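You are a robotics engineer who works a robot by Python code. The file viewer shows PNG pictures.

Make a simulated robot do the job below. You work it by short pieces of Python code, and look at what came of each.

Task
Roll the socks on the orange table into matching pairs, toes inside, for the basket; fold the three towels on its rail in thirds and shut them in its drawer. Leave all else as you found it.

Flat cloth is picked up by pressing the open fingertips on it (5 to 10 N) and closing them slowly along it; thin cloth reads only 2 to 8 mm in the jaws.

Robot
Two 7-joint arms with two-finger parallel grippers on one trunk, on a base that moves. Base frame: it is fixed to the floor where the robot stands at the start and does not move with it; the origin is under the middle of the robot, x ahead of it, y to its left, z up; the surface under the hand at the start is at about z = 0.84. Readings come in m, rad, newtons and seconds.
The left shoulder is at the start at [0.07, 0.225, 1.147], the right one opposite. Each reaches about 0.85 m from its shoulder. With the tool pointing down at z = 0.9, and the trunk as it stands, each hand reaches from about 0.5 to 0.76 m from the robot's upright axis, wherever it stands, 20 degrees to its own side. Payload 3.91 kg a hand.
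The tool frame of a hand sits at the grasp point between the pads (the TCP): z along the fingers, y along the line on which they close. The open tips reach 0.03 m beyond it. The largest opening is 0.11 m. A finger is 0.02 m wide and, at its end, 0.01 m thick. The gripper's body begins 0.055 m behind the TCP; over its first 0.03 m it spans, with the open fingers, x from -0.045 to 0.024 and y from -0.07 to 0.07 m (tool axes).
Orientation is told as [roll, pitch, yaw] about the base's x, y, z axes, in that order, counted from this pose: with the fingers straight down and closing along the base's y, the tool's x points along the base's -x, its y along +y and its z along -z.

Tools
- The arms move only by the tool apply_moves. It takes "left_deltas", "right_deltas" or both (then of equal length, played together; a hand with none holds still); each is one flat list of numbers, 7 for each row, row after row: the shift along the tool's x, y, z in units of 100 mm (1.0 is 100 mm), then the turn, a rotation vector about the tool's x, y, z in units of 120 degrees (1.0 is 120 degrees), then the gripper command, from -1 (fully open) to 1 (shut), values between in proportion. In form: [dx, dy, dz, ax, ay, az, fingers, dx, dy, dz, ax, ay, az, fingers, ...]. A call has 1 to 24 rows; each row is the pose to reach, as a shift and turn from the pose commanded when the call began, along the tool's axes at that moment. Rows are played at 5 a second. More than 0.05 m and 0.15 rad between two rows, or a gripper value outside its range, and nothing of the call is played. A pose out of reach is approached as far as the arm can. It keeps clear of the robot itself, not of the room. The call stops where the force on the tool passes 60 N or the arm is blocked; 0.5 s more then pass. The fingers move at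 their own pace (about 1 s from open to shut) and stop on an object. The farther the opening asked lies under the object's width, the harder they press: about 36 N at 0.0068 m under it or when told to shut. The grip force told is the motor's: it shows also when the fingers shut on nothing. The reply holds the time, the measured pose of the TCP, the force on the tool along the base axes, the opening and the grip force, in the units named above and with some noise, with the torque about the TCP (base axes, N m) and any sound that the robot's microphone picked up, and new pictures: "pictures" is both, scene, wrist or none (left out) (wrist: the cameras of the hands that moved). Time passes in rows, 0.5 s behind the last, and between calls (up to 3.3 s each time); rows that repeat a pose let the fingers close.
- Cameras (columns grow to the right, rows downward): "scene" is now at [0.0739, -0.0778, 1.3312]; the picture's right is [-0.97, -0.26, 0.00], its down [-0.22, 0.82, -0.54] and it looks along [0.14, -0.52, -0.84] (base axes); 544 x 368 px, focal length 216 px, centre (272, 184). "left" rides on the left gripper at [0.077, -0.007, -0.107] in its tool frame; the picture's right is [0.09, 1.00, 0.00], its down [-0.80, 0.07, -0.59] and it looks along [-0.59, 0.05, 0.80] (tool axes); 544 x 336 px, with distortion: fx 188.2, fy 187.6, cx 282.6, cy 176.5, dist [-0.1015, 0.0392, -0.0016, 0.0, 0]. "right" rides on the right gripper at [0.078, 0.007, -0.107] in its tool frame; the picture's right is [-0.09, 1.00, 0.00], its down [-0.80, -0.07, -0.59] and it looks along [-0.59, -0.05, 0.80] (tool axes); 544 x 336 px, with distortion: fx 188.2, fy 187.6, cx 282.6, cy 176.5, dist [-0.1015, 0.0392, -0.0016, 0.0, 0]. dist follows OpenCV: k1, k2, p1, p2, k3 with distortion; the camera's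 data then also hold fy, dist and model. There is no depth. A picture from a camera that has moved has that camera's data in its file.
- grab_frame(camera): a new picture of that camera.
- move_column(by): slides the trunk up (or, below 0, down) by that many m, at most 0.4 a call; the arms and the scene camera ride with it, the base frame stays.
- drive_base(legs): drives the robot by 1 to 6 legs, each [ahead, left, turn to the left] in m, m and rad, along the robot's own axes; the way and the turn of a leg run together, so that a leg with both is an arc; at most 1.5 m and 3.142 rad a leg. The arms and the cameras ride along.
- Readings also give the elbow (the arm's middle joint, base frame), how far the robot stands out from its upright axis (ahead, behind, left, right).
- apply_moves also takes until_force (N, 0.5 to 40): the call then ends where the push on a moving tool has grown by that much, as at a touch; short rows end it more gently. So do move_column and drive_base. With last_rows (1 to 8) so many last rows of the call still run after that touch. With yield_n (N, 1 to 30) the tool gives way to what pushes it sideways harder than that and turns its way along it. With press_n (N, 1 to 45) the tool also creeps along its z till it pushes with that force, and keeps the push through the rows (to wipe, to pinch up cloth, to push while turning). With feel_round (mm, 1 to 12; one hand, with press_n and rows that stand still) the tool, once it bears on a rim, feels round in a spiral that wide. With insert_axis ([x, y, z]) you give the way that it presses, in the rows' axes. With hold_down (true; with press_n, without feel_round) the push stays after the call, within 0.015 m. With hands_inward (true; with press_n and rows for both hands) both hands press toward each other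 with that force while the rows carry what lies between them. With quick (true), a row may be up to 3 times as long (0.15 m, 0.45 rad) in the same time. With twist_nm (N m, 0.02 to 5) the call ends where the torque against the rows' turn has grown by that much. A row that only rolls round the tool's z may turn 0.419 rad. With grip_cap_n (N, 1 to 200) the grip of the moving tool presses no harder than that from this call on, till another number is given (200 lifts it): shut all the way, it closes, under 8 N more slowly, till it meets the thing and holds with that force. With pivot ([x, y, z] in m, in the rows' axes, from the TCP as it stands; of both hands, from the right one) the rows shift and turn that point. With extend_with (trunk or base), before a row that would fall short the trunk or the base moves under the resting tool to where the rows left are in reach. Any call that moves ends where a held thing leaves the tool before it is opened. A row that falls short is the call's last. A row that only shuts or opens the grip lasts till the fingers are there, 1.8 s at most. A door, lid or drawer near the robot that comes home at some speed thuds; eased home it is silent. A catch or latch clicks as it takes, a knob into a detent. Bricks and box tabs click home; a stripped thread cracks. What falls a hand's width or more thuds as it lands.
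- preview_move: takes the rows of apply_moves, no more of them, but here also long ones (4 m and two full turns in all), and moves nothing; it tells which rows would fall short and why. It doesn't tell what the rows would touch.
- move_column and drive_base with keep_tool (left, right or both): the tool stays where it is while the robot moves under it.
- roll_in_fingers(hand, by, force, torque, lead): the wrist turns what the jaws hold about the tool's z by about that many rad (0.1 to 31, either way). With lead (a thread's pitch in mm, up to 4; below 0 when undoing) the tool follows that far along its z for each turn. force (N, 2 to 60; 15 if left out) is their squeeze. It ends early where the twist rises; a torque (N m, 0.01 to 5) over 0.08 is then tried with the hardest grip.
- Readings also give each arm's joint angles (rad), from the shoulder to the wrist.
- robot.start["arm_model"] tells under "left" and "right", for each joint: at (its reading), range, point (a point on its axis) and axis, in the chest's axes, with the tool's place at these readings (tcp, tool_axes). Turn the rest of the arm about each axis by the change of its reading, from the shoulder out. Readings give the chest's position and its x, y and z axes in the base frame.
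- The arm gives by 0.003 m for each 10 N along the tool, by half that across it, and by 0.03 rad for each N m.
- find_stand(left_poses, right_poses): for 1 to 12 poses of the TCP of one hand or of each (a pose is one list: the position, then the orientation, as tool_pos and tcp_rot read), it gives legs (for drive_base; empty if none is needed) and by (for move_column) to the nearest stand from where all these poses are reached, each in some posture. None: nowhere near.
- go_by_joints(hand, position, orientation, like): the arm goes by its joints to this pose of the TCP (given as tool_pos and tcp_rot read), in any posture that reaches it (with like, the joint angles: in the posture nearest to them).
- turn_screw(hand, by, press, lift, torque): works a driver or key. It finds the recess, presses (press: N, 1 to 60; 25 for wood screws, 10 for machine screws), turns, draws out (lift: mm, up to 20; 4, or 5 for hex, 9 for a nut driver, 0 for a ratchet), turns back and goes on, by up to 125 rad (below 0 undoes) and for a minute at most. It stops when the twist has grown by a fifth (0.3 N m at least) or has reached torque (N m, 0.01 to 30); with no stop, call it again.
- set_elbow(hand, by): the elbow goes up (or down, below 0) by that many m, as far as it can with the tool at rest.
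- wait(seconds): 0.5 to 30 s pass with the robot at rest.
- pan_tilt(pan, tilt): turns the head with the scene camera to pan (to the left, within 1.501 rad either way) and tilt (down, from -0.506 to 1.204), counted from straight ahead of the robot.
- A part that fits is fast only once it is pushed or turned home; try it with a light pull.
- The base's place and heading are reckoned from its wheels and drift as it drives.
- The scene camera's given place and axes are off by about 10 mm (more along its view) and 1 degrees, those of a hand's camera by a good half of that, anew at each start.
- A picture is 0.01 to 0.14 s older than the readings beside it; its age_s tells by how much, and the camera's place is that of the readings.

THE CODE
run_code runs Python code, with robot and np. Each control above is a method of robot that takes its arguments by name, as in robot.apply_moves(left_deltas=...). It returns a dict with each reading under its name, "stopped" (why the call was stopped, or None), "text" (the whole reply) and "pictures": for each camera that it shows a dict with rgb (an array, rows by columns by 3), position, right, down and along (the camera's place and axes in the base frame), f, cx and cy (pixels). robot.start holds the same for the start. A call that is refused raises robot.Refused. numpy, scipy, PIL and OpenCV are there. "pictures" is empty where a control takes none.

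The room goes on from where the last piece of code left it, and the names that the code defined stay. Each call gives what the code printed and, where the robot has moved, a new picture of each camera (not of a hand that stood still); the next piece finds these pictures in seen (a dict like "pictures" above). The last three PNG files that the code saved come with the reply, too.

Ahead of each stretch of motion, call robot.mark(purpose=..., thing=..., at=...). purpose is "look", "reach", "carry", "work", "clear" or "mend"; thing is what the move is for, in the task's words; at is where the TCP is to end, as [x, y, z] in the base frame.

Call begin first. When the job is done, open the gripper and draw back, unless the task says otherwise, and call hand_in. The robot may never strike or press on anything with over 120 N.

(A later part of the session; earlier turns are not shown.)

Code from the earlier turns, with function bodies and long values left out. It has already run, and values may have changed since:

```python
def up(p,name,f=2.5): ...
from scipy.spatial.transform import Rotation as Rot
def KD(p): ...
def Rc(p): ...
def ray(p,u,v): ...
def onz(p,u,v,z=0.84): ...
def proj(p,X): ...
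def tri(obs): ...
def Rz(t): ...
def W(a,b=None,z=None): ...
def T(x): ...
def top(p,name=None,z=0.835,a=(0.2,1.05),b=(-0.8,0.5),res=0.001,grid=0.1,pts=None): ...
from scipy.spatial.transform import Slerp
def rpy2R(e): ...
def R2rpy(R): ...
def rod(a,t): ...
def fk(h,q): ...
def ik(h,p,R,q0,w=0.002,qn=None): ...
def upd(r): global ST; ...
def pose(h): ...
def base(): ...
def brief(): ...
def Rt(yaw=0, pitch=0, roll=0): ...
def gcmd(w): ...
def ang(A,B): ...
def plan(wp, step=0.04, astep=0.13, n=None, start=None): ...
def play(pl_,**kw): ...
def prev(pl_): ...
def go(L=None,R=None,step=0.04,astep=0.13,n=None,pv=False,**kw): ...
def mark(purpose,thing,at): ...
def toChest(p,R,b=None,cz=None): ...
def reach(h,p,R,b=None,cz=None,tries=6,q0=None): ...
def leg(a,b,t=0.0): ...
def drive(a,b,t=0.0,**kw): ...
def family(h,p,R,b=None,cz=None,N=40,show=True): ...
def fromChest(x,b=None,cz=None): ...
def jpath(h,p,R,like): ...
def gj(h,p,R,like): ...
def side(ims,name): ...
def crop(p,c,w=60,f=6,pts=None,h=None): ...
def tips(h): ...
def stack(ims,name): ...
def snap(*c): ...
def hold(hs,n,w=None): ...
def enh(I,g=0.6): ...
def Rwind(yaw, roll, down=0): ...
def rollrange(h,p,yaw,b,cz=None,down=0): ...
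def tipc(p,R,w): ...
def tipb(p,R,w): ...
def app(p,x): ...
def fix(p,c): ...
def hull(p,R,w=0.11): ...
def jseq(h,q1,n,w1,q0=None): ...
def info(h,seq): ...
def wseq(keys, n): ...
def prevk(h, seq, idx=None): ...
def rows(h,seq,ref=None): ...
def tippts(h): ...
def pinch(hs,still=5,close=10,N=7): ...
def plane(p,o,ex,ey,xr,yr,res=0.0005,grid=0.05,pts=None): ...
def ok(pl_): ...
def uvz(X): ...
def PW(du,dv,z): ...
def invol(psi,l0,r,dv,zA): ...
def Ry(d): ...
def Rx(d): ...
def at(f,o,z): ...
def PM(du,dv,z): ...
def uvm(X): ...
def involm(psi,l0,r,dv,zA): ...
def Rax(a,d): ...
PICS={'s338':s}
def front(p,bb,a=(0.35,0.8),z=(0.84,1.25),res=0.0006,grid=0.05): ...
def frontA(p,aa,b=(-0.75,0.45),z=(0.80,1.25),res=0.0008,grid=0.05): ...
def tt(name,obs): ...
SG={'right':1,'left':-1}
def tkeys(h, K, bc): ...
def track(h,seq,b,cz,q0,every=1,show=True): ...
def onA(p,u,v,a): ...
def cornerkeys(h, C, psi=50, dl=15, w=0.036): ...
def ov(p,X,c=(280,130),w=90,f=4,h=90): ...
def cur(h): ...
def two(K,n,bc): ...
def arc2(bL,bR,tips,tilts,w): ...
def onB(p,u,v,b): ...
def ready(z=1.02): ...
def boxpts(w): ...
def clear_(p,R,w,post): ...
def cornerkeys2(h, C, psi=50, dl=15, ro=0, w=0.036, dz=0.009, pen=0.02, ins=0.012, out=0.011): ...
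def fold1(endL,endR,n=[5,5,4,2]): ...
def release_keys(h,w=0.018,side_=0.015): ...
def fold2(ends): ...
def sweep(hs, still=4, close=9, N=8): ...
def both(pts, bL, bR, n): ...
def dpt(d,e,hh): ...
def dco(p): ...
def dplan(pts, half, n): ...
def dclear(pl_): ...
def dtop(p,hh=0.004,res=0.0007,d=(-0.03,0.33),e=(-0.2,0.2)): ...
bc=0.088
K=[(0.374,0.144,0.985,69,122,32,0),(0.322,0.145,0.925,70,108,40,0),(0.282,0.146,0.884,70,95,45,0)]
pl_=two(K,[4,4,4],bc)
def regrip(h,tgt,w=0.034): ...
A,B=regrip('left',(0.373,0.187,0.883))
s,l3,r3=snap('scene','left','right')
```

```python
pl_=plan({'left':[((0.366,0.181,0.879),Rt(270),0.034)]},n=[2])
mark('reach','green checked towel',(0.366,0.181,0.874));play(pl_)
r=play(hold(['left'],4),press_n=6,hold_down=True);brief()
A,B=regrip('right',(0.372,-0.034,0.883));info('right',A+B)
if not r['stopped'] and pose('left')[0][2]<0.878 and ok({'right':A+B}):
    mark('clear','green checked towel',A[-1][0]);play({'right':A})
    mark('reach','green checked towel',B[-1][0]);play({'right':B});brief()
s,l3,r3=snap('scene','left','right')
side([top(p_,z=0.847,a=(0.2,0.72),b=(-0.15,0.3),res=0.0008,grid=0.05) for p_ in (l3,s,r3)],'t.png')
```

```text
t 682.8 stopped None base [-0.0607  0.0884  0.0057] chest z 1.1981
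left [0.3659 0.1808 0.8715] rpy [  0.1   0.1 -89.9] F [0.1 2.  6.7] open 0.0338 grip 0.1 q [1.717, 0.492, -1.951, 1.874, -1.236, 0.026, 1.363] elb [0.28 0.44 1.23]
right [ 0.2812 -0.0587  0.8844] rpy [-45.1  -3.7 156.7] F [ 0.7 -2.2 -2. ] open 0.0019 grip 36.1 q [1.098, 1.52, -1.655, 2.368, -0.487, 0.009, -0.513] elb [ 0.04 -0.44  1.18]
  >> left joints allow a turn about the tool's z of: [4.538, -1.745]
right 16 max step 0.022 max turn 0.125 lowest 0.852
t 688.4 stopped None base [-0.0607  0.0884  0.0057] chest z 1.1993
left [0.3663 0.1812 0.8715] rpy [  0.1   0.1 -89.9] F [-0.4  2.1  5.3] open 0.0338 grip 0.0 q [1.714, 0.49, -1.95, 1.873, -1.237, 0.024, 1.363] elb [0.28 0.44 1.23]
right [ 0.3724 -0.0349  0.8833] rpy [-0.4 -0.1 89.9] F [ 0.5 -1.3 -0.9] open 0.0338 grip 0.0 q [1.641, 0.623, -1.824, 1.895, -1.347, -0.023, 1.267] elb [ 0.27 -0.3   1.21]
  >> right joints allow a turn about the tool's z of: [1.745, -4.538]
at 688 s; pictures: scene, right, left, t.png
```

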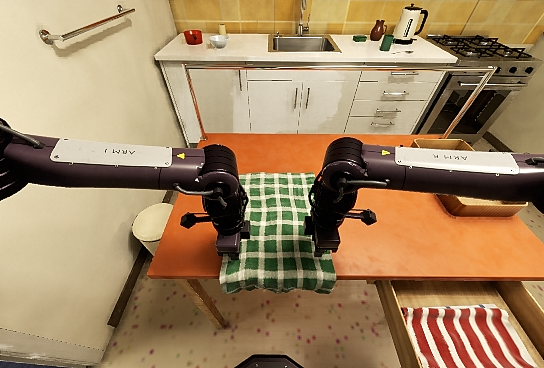

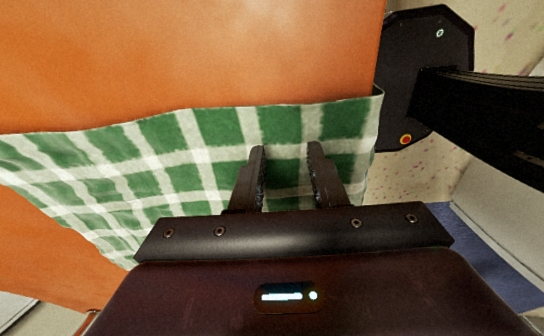

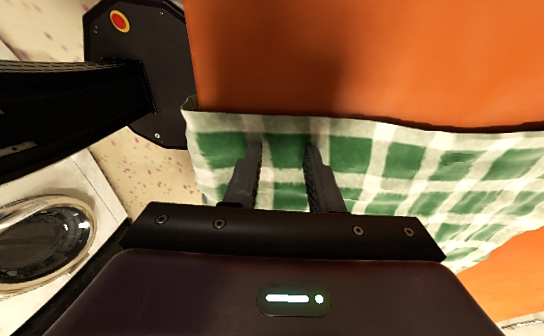

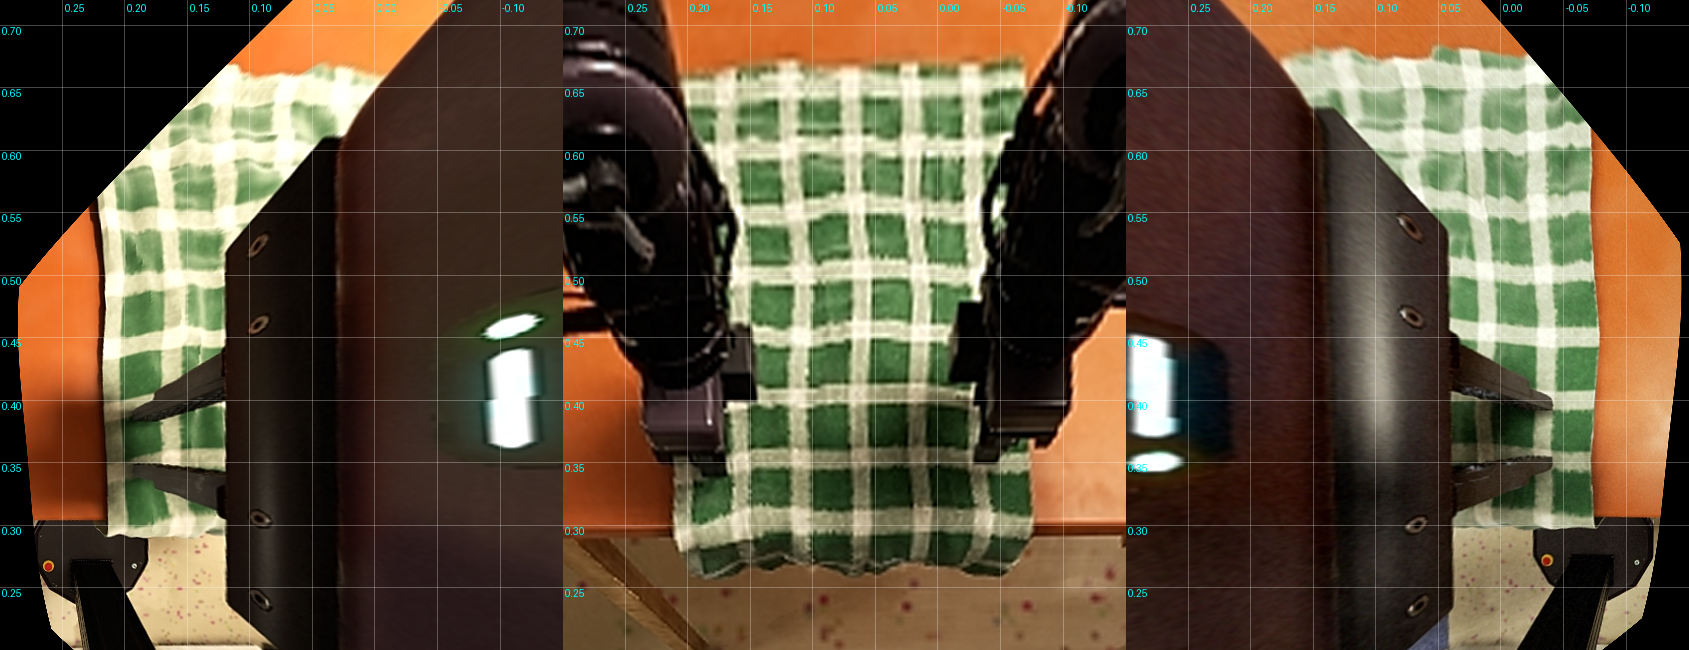

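```python
mark('work','green checked towel',(0.372,-0.035,0.872))
pinch(['left','right'],still=5,close=9,N=7);brief()
s,l3,r3=snap('scene','left','right')
side([crop(l3,(290,130),70,5,h=50),crop(r3,(276,130),70,5,h=50)],'w.png')
```

```text
t 694.5 stopped None base [-0.0608  0.0883  0.0057] chest z 1.1993
left [0.3669 0.1802 0.8715] rpy [  0.1  -0.  -89.9] F [-1.5 -1.1  9.6] open 0.0015 grip 36.2 q [1.71, 0.49, -1.948, 1.868, -1.237, 0.024, 1.358] elb [0.28 0.44 1.23]
right [ 0.373  -0.0338  0.8711] rpy [-0.3 -0.1 90.2] F [1.2 0.5 4.7] open 0.0021 grip 35.6 q [1.613, 0.613, -1.833, 1.873, -1.33, -0.044, 1.248] elb [ 0.27 -0.29  1.2 ]
  >> left joints allow a turn about the tool's z of: [4.538, -1.745]
  >> right joints allow a turn about the tool's z of: [1.745, -4.538]
at 695 s; pictures: scene, right, left, w.png
```

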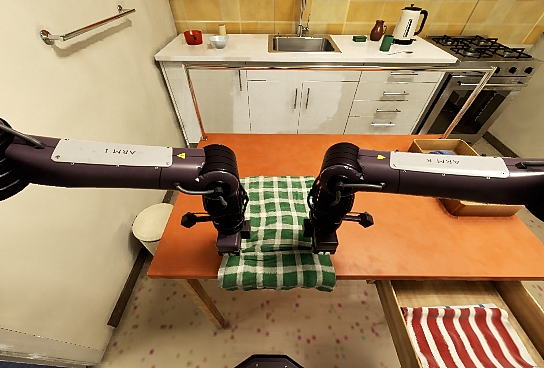

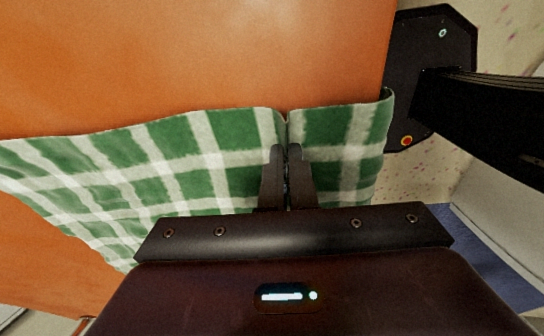

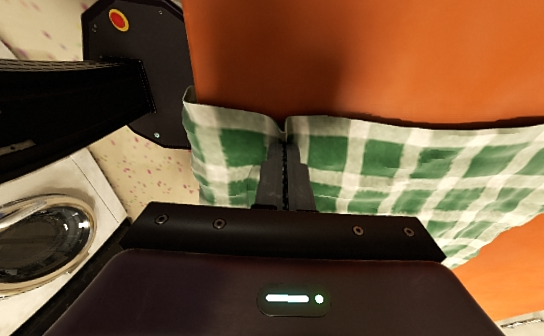

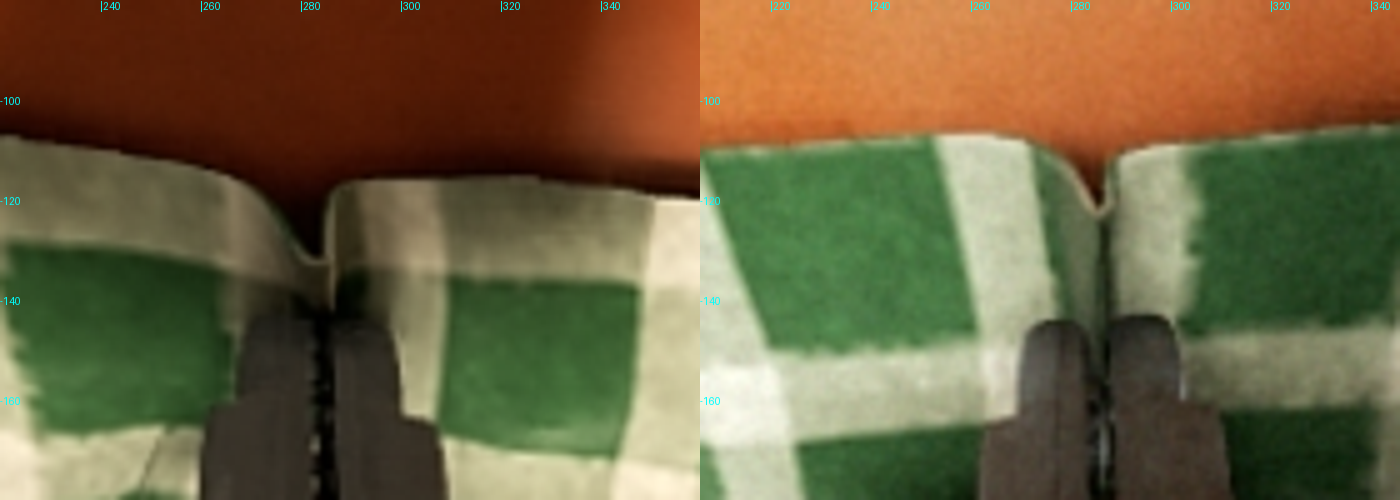

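```python
wp={}
for h,Rq,b_ in (('left',Rt(270),0.181),('right',Rt(90),-0.035)):
    p,_=pose(h);wp[h]=[(p+[0.002,0,0.03],Rq,0),((0.395,b_,1.035),Ry(-5)@Rq,0),((0.40,b_,1.195),Ry(-13)@Rq,0)]
pl_=plan(wp,n=[3,5,6]);info('left',pl_['left']);info('right',pl_['right'])
if ok(pl_):
    mark('carry','green checked towel',pl_['right'][-1][0]); play(pl_); brief()
s,l3,r3=snap('scene','left','right')
side([crop(s,(275,185),85,5,h=70),crop(l3,(283,120),70,4,h=85),crop(r3,(283,120),70,4,h=85)],'w.png')
```

```text
left 14 max step 0.031 max turn 0.023 lowest 0.848
right 14 max step 0.031 max turn 0.023 lowest 0.847
t 697.8 stopped None base [-0.0608  0.0884  0.0057] chest z 1.1989
left [0.3995 0.1808 1.1909] rpy [ 12.8   0.2 -90.1] F [-2.2 -1.4 -0.8] open 0.0015 grip 36.0 q [2.653, 0.405, -2.075, 1.829, -1.258, 0.714, 1.332] elb [0.15 0.42 1.44]
right [ 0.4    -0.0367  1.1926] rpy [-13.   -0.1  89.7] F [ 0.9  0.9 -2.2] open 0.0021 grip 36.2 q [2.67, 0.496, -2.101, 1.864, -1.299, 0.695, 1.267] elb [ 0.14 -0.26  1.44]
  >> left joints allow a turn about the tool's z of: [4.538, -1.745]
  >> right joints allow a turn about the tool's z of: [1.745, -4.363]
at 698 s; pictures: scene, right, left, w.png
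```

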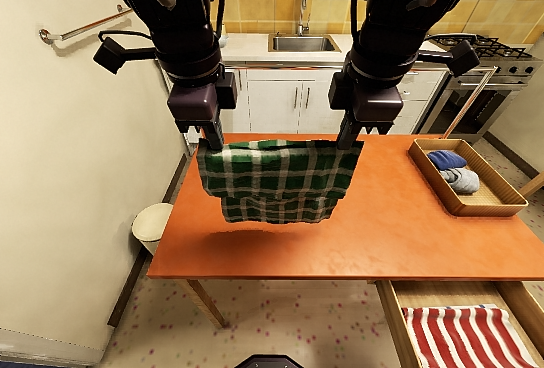

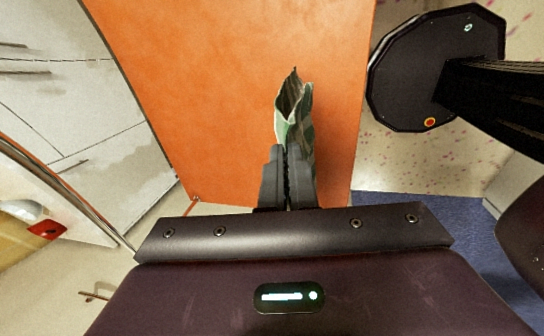

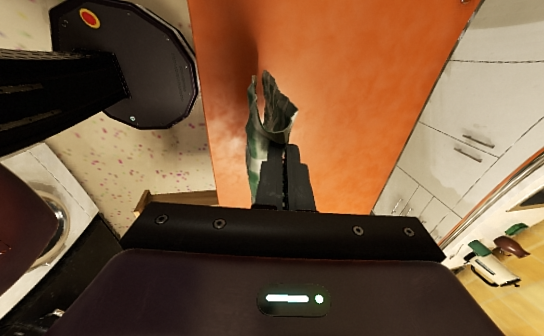

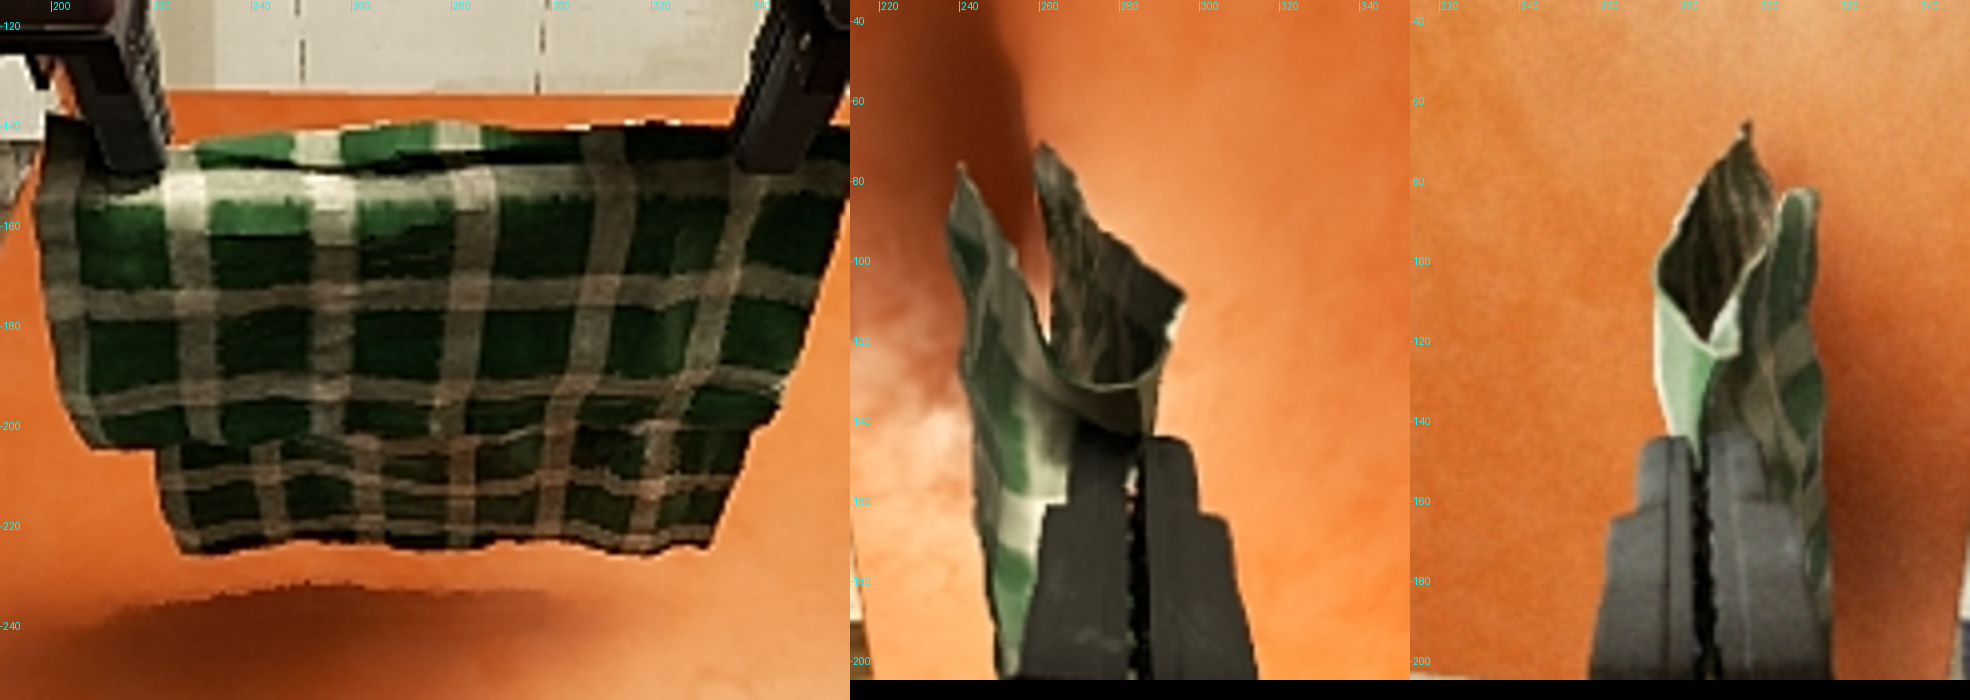

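```python
tt('long L',[(l3,261,70),(s,226,225.5)]);tt('long R',[(r3,297,65),(s,332,224)])
tt('short L',[(l3,240,75),(s,208,204)]);tt('short R',[(r3,311,82),(s,346,196)])
for h in ('left','right'): p,R=pose(h);print(p+0.03*R[:,2])
b0=base();off=(pose('left')[0][1]+pose('right')[0][1])/2-b0[1]-0.46*b0[2];print(off)
mark('carry','green checked towel',(0.21,-0.513,1.192))
drive(-0.25,-0.405-off);brief()
s,l3,r3=snap('scene','left','right');PICS['y']=[s,l3,r3]
side([dtop(p_,0.095,d=(-0.06,0.3),e=(-0.24,0.24),res=0.0008) for p_ in (s,l3,r3)],'w.png')
side([dtop(p_,0.03,d=(-0.02,0.3),e=(-0.22,0.22),res=0.0008) for p_ in (s,l3,r3)],'t.png')
```

```text
long L [0.426 0.211 0.873] [[-0.1, -0.2], [0.1, -0.1]]
long R [ 0.446 -0.082  0.865] [[2.6, -3.7], [-2.4, -2.0]]
short L [0.38  0.221 1.026] [[0.4, 0.5], [-0.3, 0.2]]
short R [ 0.401 -0.072  1.036] [[1.7, -2.4], [-1.3, -1.0]]
[0.4061 0.1809 1.1616]
[ 0.4067 -0.0367  1.1634]
-0.018965500948072672
t 701.6 stopped None base [-0.2523 -0.4073 -0.0013] chest z 1.1989
left [ 0.2083 -0.3166  1.191 ] rpy [ 12.8   0.2 -90.5] F [-0.3 -0.1 -2.1] open 0.0015 grip 36.4 q [2.653, 0.407, -2.073, 1.833, -1.26, 0.714, 1.332] elb [-0.04 -0.08  1.44]
right [ 0.207  -0.5337  1.192 ] rpy [-12.9  -0.1  89.4] F [ 1.6 -0.4 -1.9] open 0.0021 grip 36.1 q [2.67, 0.497, -2.098, 1.869, -1.299, 0.695, 1.271] elb [-0.05 -0.76  1.44]
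at 702 s; pictures: scene, right, left, w.png, t.png
```

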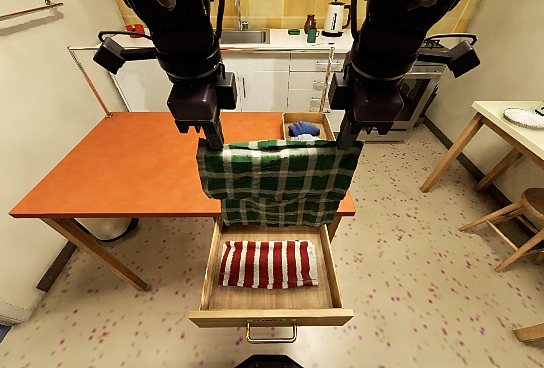

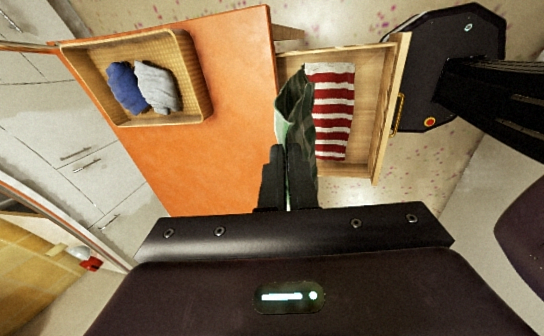

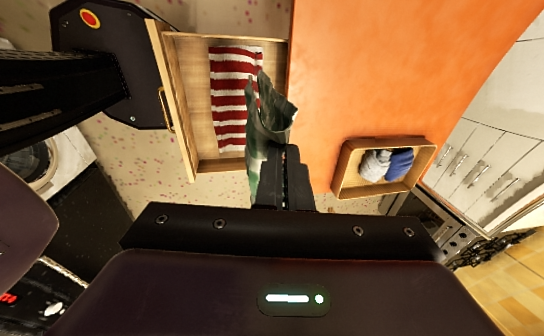

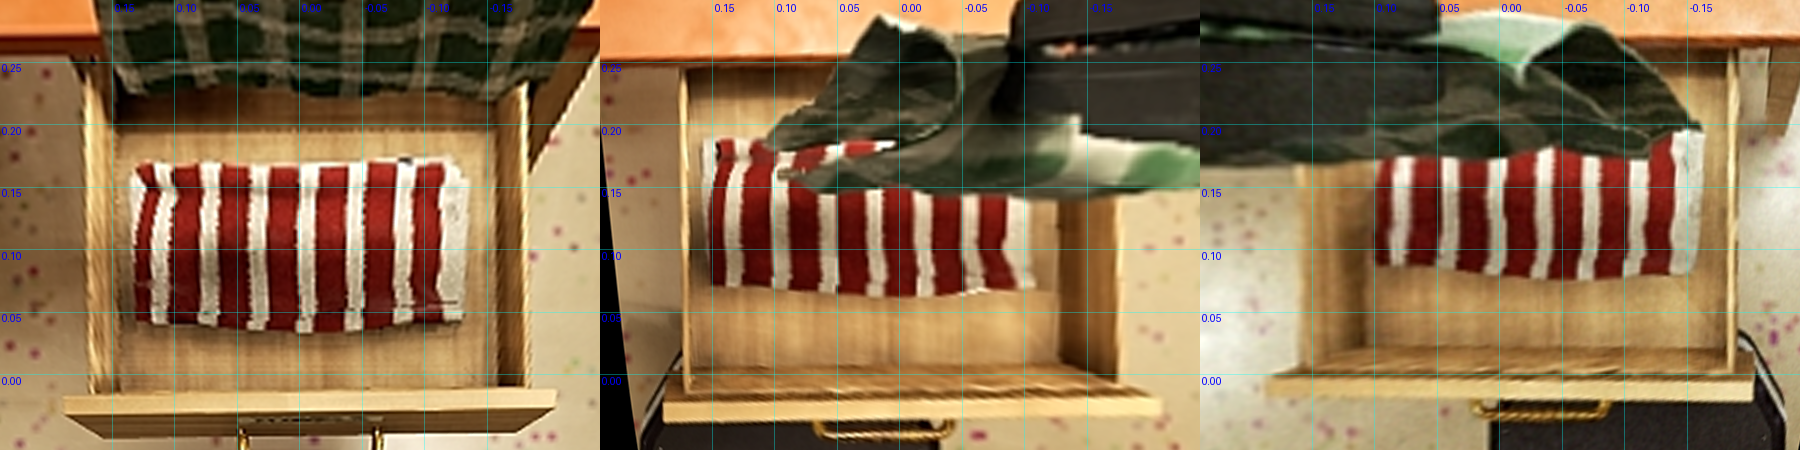

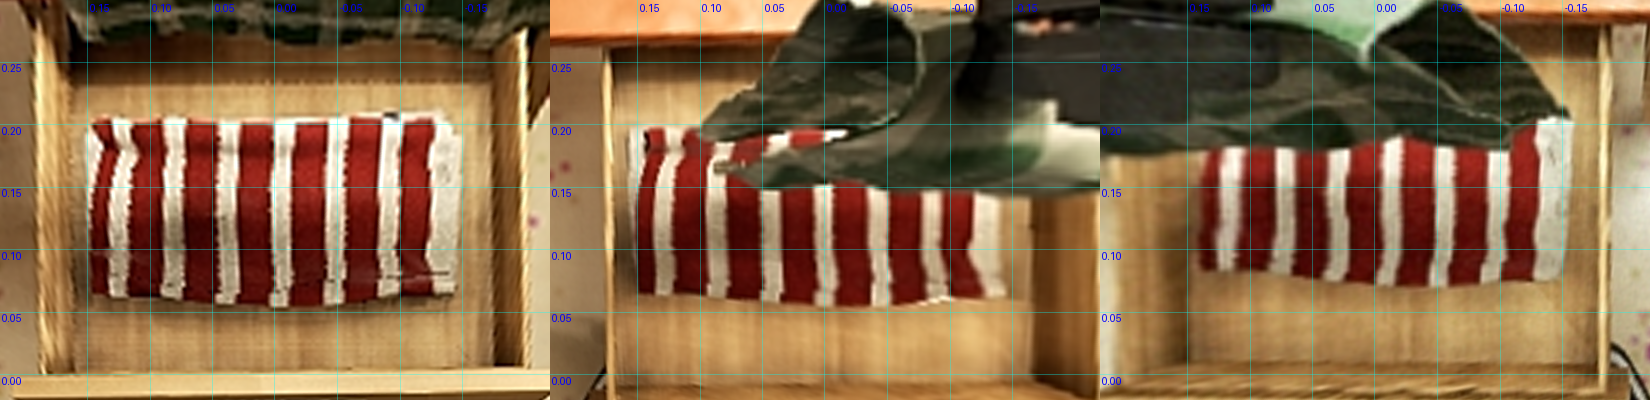

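```python
side([crop(s,(272,285),95,6,h=60)],'a.png')
side([crop(l3,(200,100),70,5,h=90),crop(r3,(360,110),70,5,h=90)],'b.png')
```

```text
at 702 s; pictures: a.png, b.png
```

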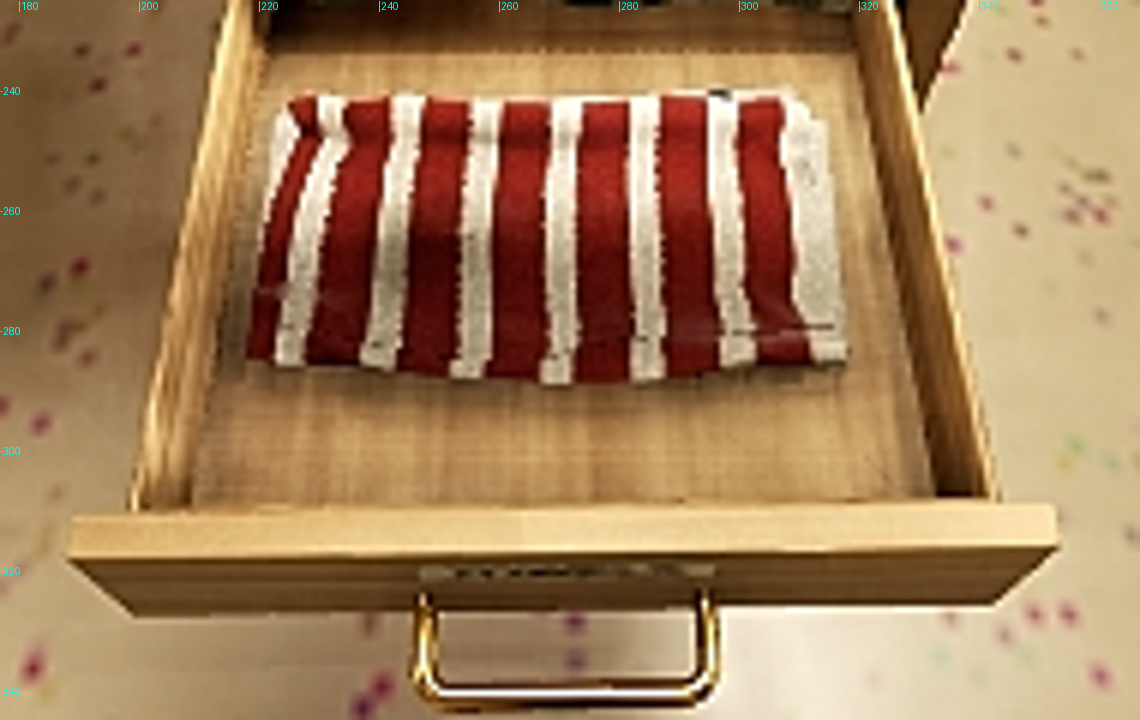

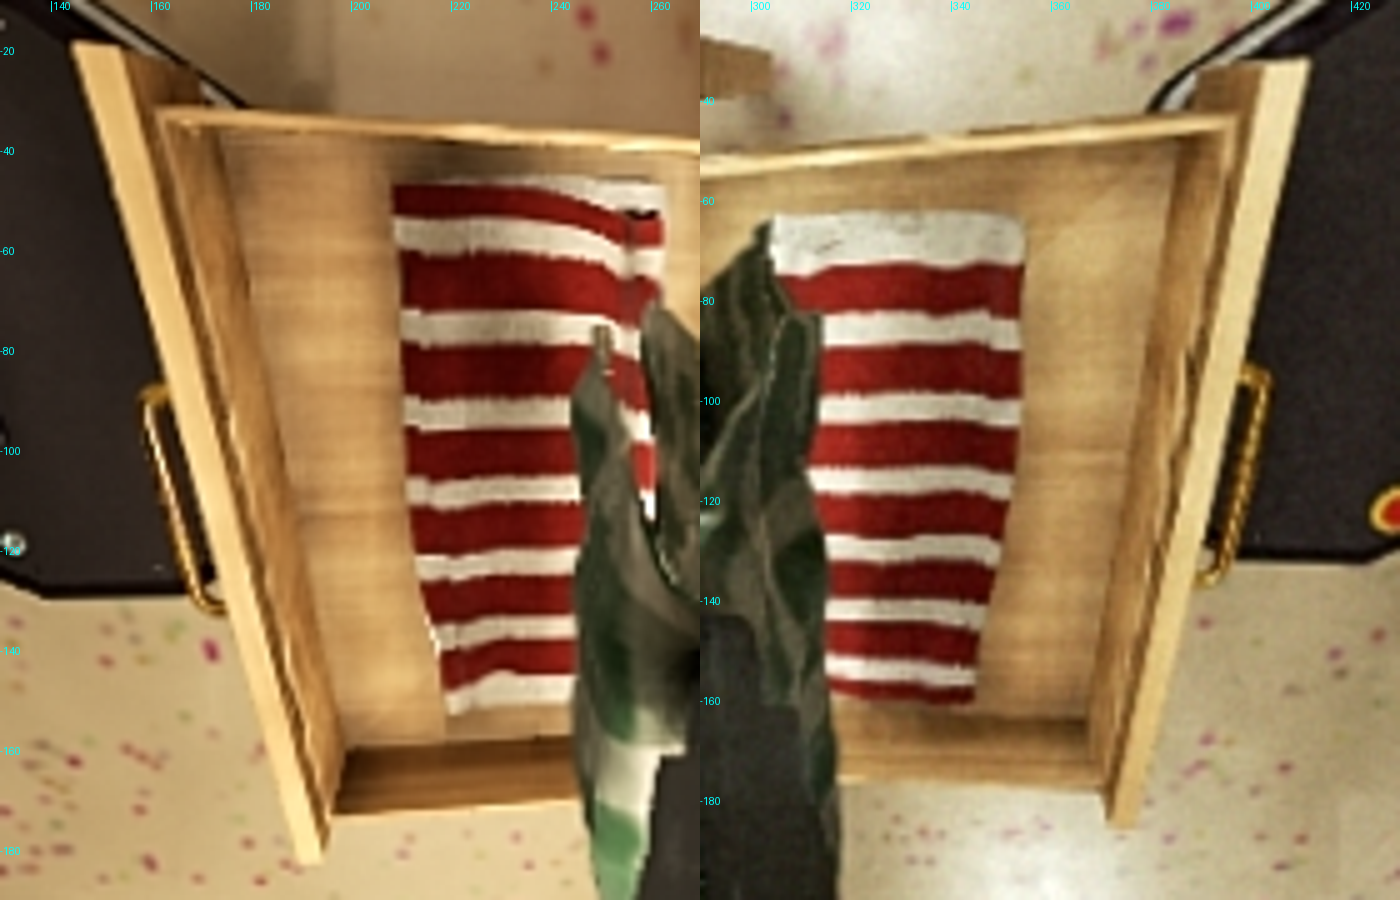

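```python
A1=tt('panel L outer',[(s,188,318.5),(l3,144,18),(r3,376,185)])
A2=tt('panel R outer',[(s,353.3,316),(l3,190,182.5),(r3,411.5,31.5)])
A3=tt('panel L inner',[(s,188.5,311),(l3,152.5,18.3),(r3,372,185)])
A4=tt('panel R inner',[(s,353,308.7),(l3,194,182),(r3,402.5,32)])
print(np.degrees(np.arctan2(-(A3[0]-A4[0]),A3[1]-A4[1])),(A3+A4)/2)
tt('red near L',[(s,218,284.5),(l3,208.2,47),(r3,344.5,160)])
tt('red near R',[(s,318,284.5),(l3,219.5,152.5),(r3,354,64)])
tt('red near mid',[(s,269.5,288.5),(l3,211.2,108),(r3,351.5,117)])
tt('red far L',[(s,225,241.5),(l3,262,53)])
tt('handle L',[(s,248,340),(l3,159.5,90),(r3,393.5,135)])
tt('handle R',[(s,294,340),(l3,170.5,130),(r3,402.5,96)])
```

```text
panel L outer [ 0.029 -0.215  0.794] [[0.2, -1.1], [6.6, 0.5], [4.3, 0.6]]
panel R outer [ 0.032 -0.608  0.803] [[0.2, -0.6], [1.7, -0.7], [3.9, -0.7]]
panel L inner [ 0.043 -0.213  0.795] [[0.6, -0.5], [5.9, 0.3], [3.6, 0.9]]
panel R inner [ 0.047 -0.609  0.803] [[-0.6, -0.0], [2.6, -0.3], [4.6, -0.9]]
0.5217620866628492 [ 0.0448 -0.4114  0.7989]
red near L [ 0.131 -0.256  0.717] [[0.5, -0.3], [4.0, -0.1], [3.1, 0.4]]
red near R [ 0.128 -0.551  0.728] [[0.4, -0.1], [2.5, -0.3], [3.4, 0.2]]
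red near mid [ 0.12  -0.408  0.718] [[0.2, -0.4], [3.4, -0.3], [3.7, 0.2]]
red far L [ 0.251 -0.262  0.752] [[-0.1, 0.1], [0.1, 0.2]]
handle L [-0.004 -0.356  0.728] [[0.3, -0.8], [3.5, -0.6], [3.7, 0.3]]
handle R [-0.004 -0.469  0.727] [[-0.7, -0.6], [3.0, -0.3], [4.0, -0.3]]
at 702 s; pictures: none, as the robot has not moved
```

```python
DO=np.array([0.0525,-0.410,0.705]);DA=0.5
print('table edge',T(onz(s,120,215.5,0.842)),T(onz(s,345,212,0.842)))
pl_=dplan([(0.085,0.006,0.395,7,0),(0.052,0.008,0.345,2,0),(0.070,0.008,0.314,0,0),(0.148,0.008,0.252,0,0),(0.222,0.008,0.194,0,0)],0.1085,[5,3,2,4,5])
info('left',pl_['left']);info('right',pl_['right']);dclear(pl_)
if ok(pl_):
    mark('work','green checked towel',pl_['right'][-1][0]); play(pl_); brief()
s,l3,r3=snap('scene','left','right')
side([crop(l3,(240,110),100,4,h=80),crop(r3,(326,110),100,4,h=80)],'w.png')
side([dtop(p_,0.03,d=(-0.02,0.3),e=(-0.22,0.22),res=0.0008) for p_ in (s,l3,r3)],'t.png')
```

```text
table edge [0.288 0.05  0.842] [ 0.3057 -0.6416  0.842 ]
left 19 max step 0.027 max turn 0.029 lowest 0.899
right 19 max step 0.027 max turn 0.029 lowest 0.899
clearance front, sides, table, floor [0.152 0.11  0.056 0.194]
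t 706.9 stopped None base [-0.2524 -0.4074 -0.0013] chest z 1.1988
left [ 0.2734 -0.2913  0.9289] rpy [  0.1  -0.1 -89.5] F [-1.2 -0.7 -1.2] open 0.0015 grip 36.1 q [2.009, 0.354, -2.227, 1.593, -1.063, 0.393, 1.218] elb [ 0.09 -0.09  1.31]
right [ 0.2753 -0.508   0.929 ] rpy [-0.1 -0.1 90.3] F [ 0.7  0.1 -0.9] open 0.0021 grip 35.5 q [1.991, 0.311, -2.206, 1.559, -1.072, 0.401, 1.213] elb [ 0.09 -0.71  1.31]
  >> left joints allow a turn about the tool's z of: [4.363, -1.92]
  >> right joints allow a turn about the tool's z of: [1.92, -4.363]
at 707 s; pictures: scene, right, left, w.png, t.png
```

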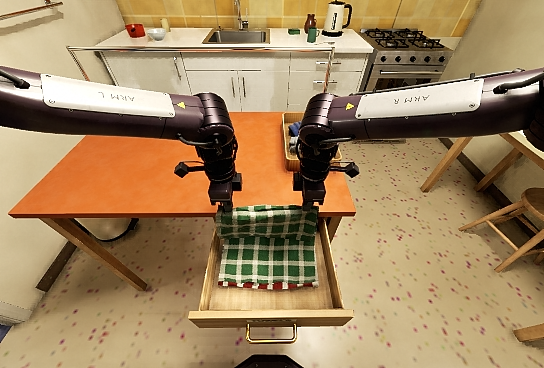

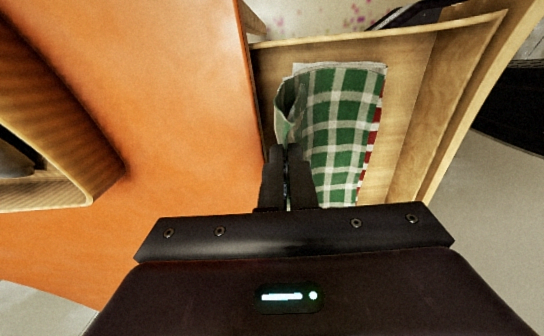

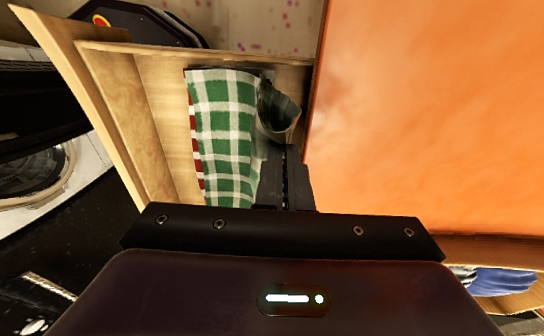

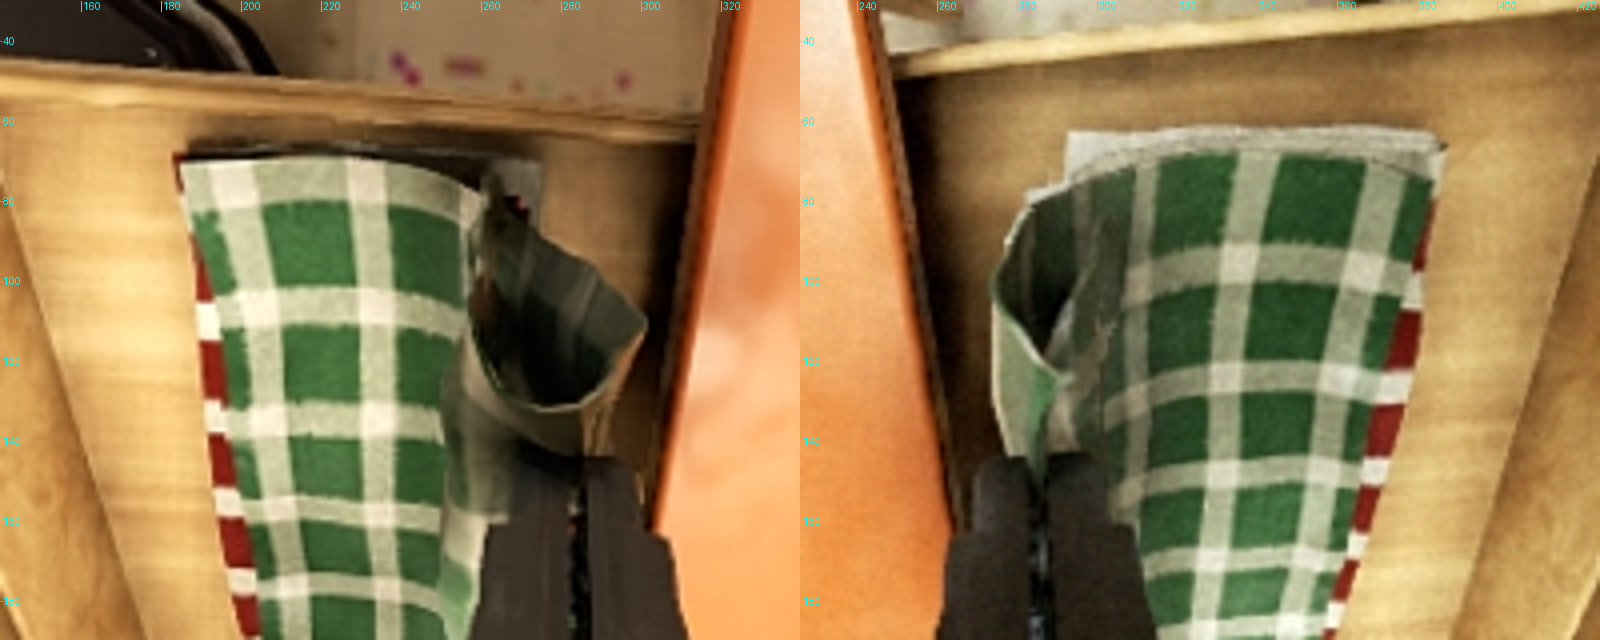

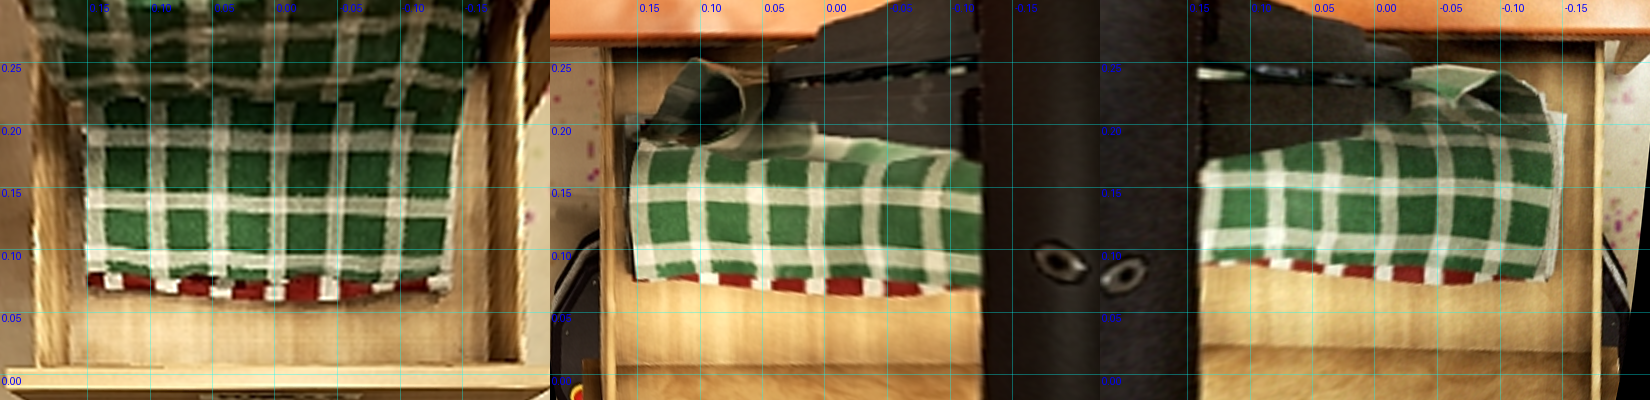

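```python
pl_=dplan([(0.221,0.008,0.175,0,0),(0.166,0.008,0.118,0,0),(0.108,0.008,0.060,0,0),(0.086,0.008,0.040,2,0)],0.1085,[2,4,4,3])
info('left',pl_['left']);dclear(pl_)
if ok(pl_):
    mark('work','green checked towel',pl_['right'][-1][0]); play(pl_); brief()
s,l3,r3=snap('scene','left','right')
side([crop(l3,(330,120),110,4,h=75),crop(r3,(236,120),110,4,h=75)],'w.png')
side([dtop(p_,0.04,d=(-0.02,0.3),e=(-0.22,0.22),res=0.0008) for p_ in (s,l3,r3)],'t.png')
```

```text
left 13 max step 0.023 max turn 0.012 lowest 0.745
clearance front, sides, table, floor [0.026 0.039 0.025 0.04 ]
t 710.7 stopped None base [-0.2524 -0.4074 -0.0013] chest z 1.1961
left [ 0.1365 -0.2927  0.7753] rpy [  1.9  -0.2 -89.5] F [ 1.1 -1.6 -0.4] open 0.0015 grip 35.8 q [1.604, 0.504, -2.168, 1.915, -0.998, -0.194, 1.367] elb [ 0.09 -0.05  1.19]
right [ 0.1383 -0.5101  0.7756] rpy [-1.9 -0.1 90.6] F [ 2.1 -0.8 -0.8] open 0.0021 grip 36.5 q [1.635, 0.44, -2.201, 1.897, -0.969, -0.164, 1.384] elb [ 0.1  -0.75  1.2 ]
  >> left joints allow a turn about the tool's z of: [4.538, -1.745]
  >> right joints allow a turn about the tool's z of: [1.745, -4.538]
at 711 s; pictures: scene, right, left, w.png, t.png
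```

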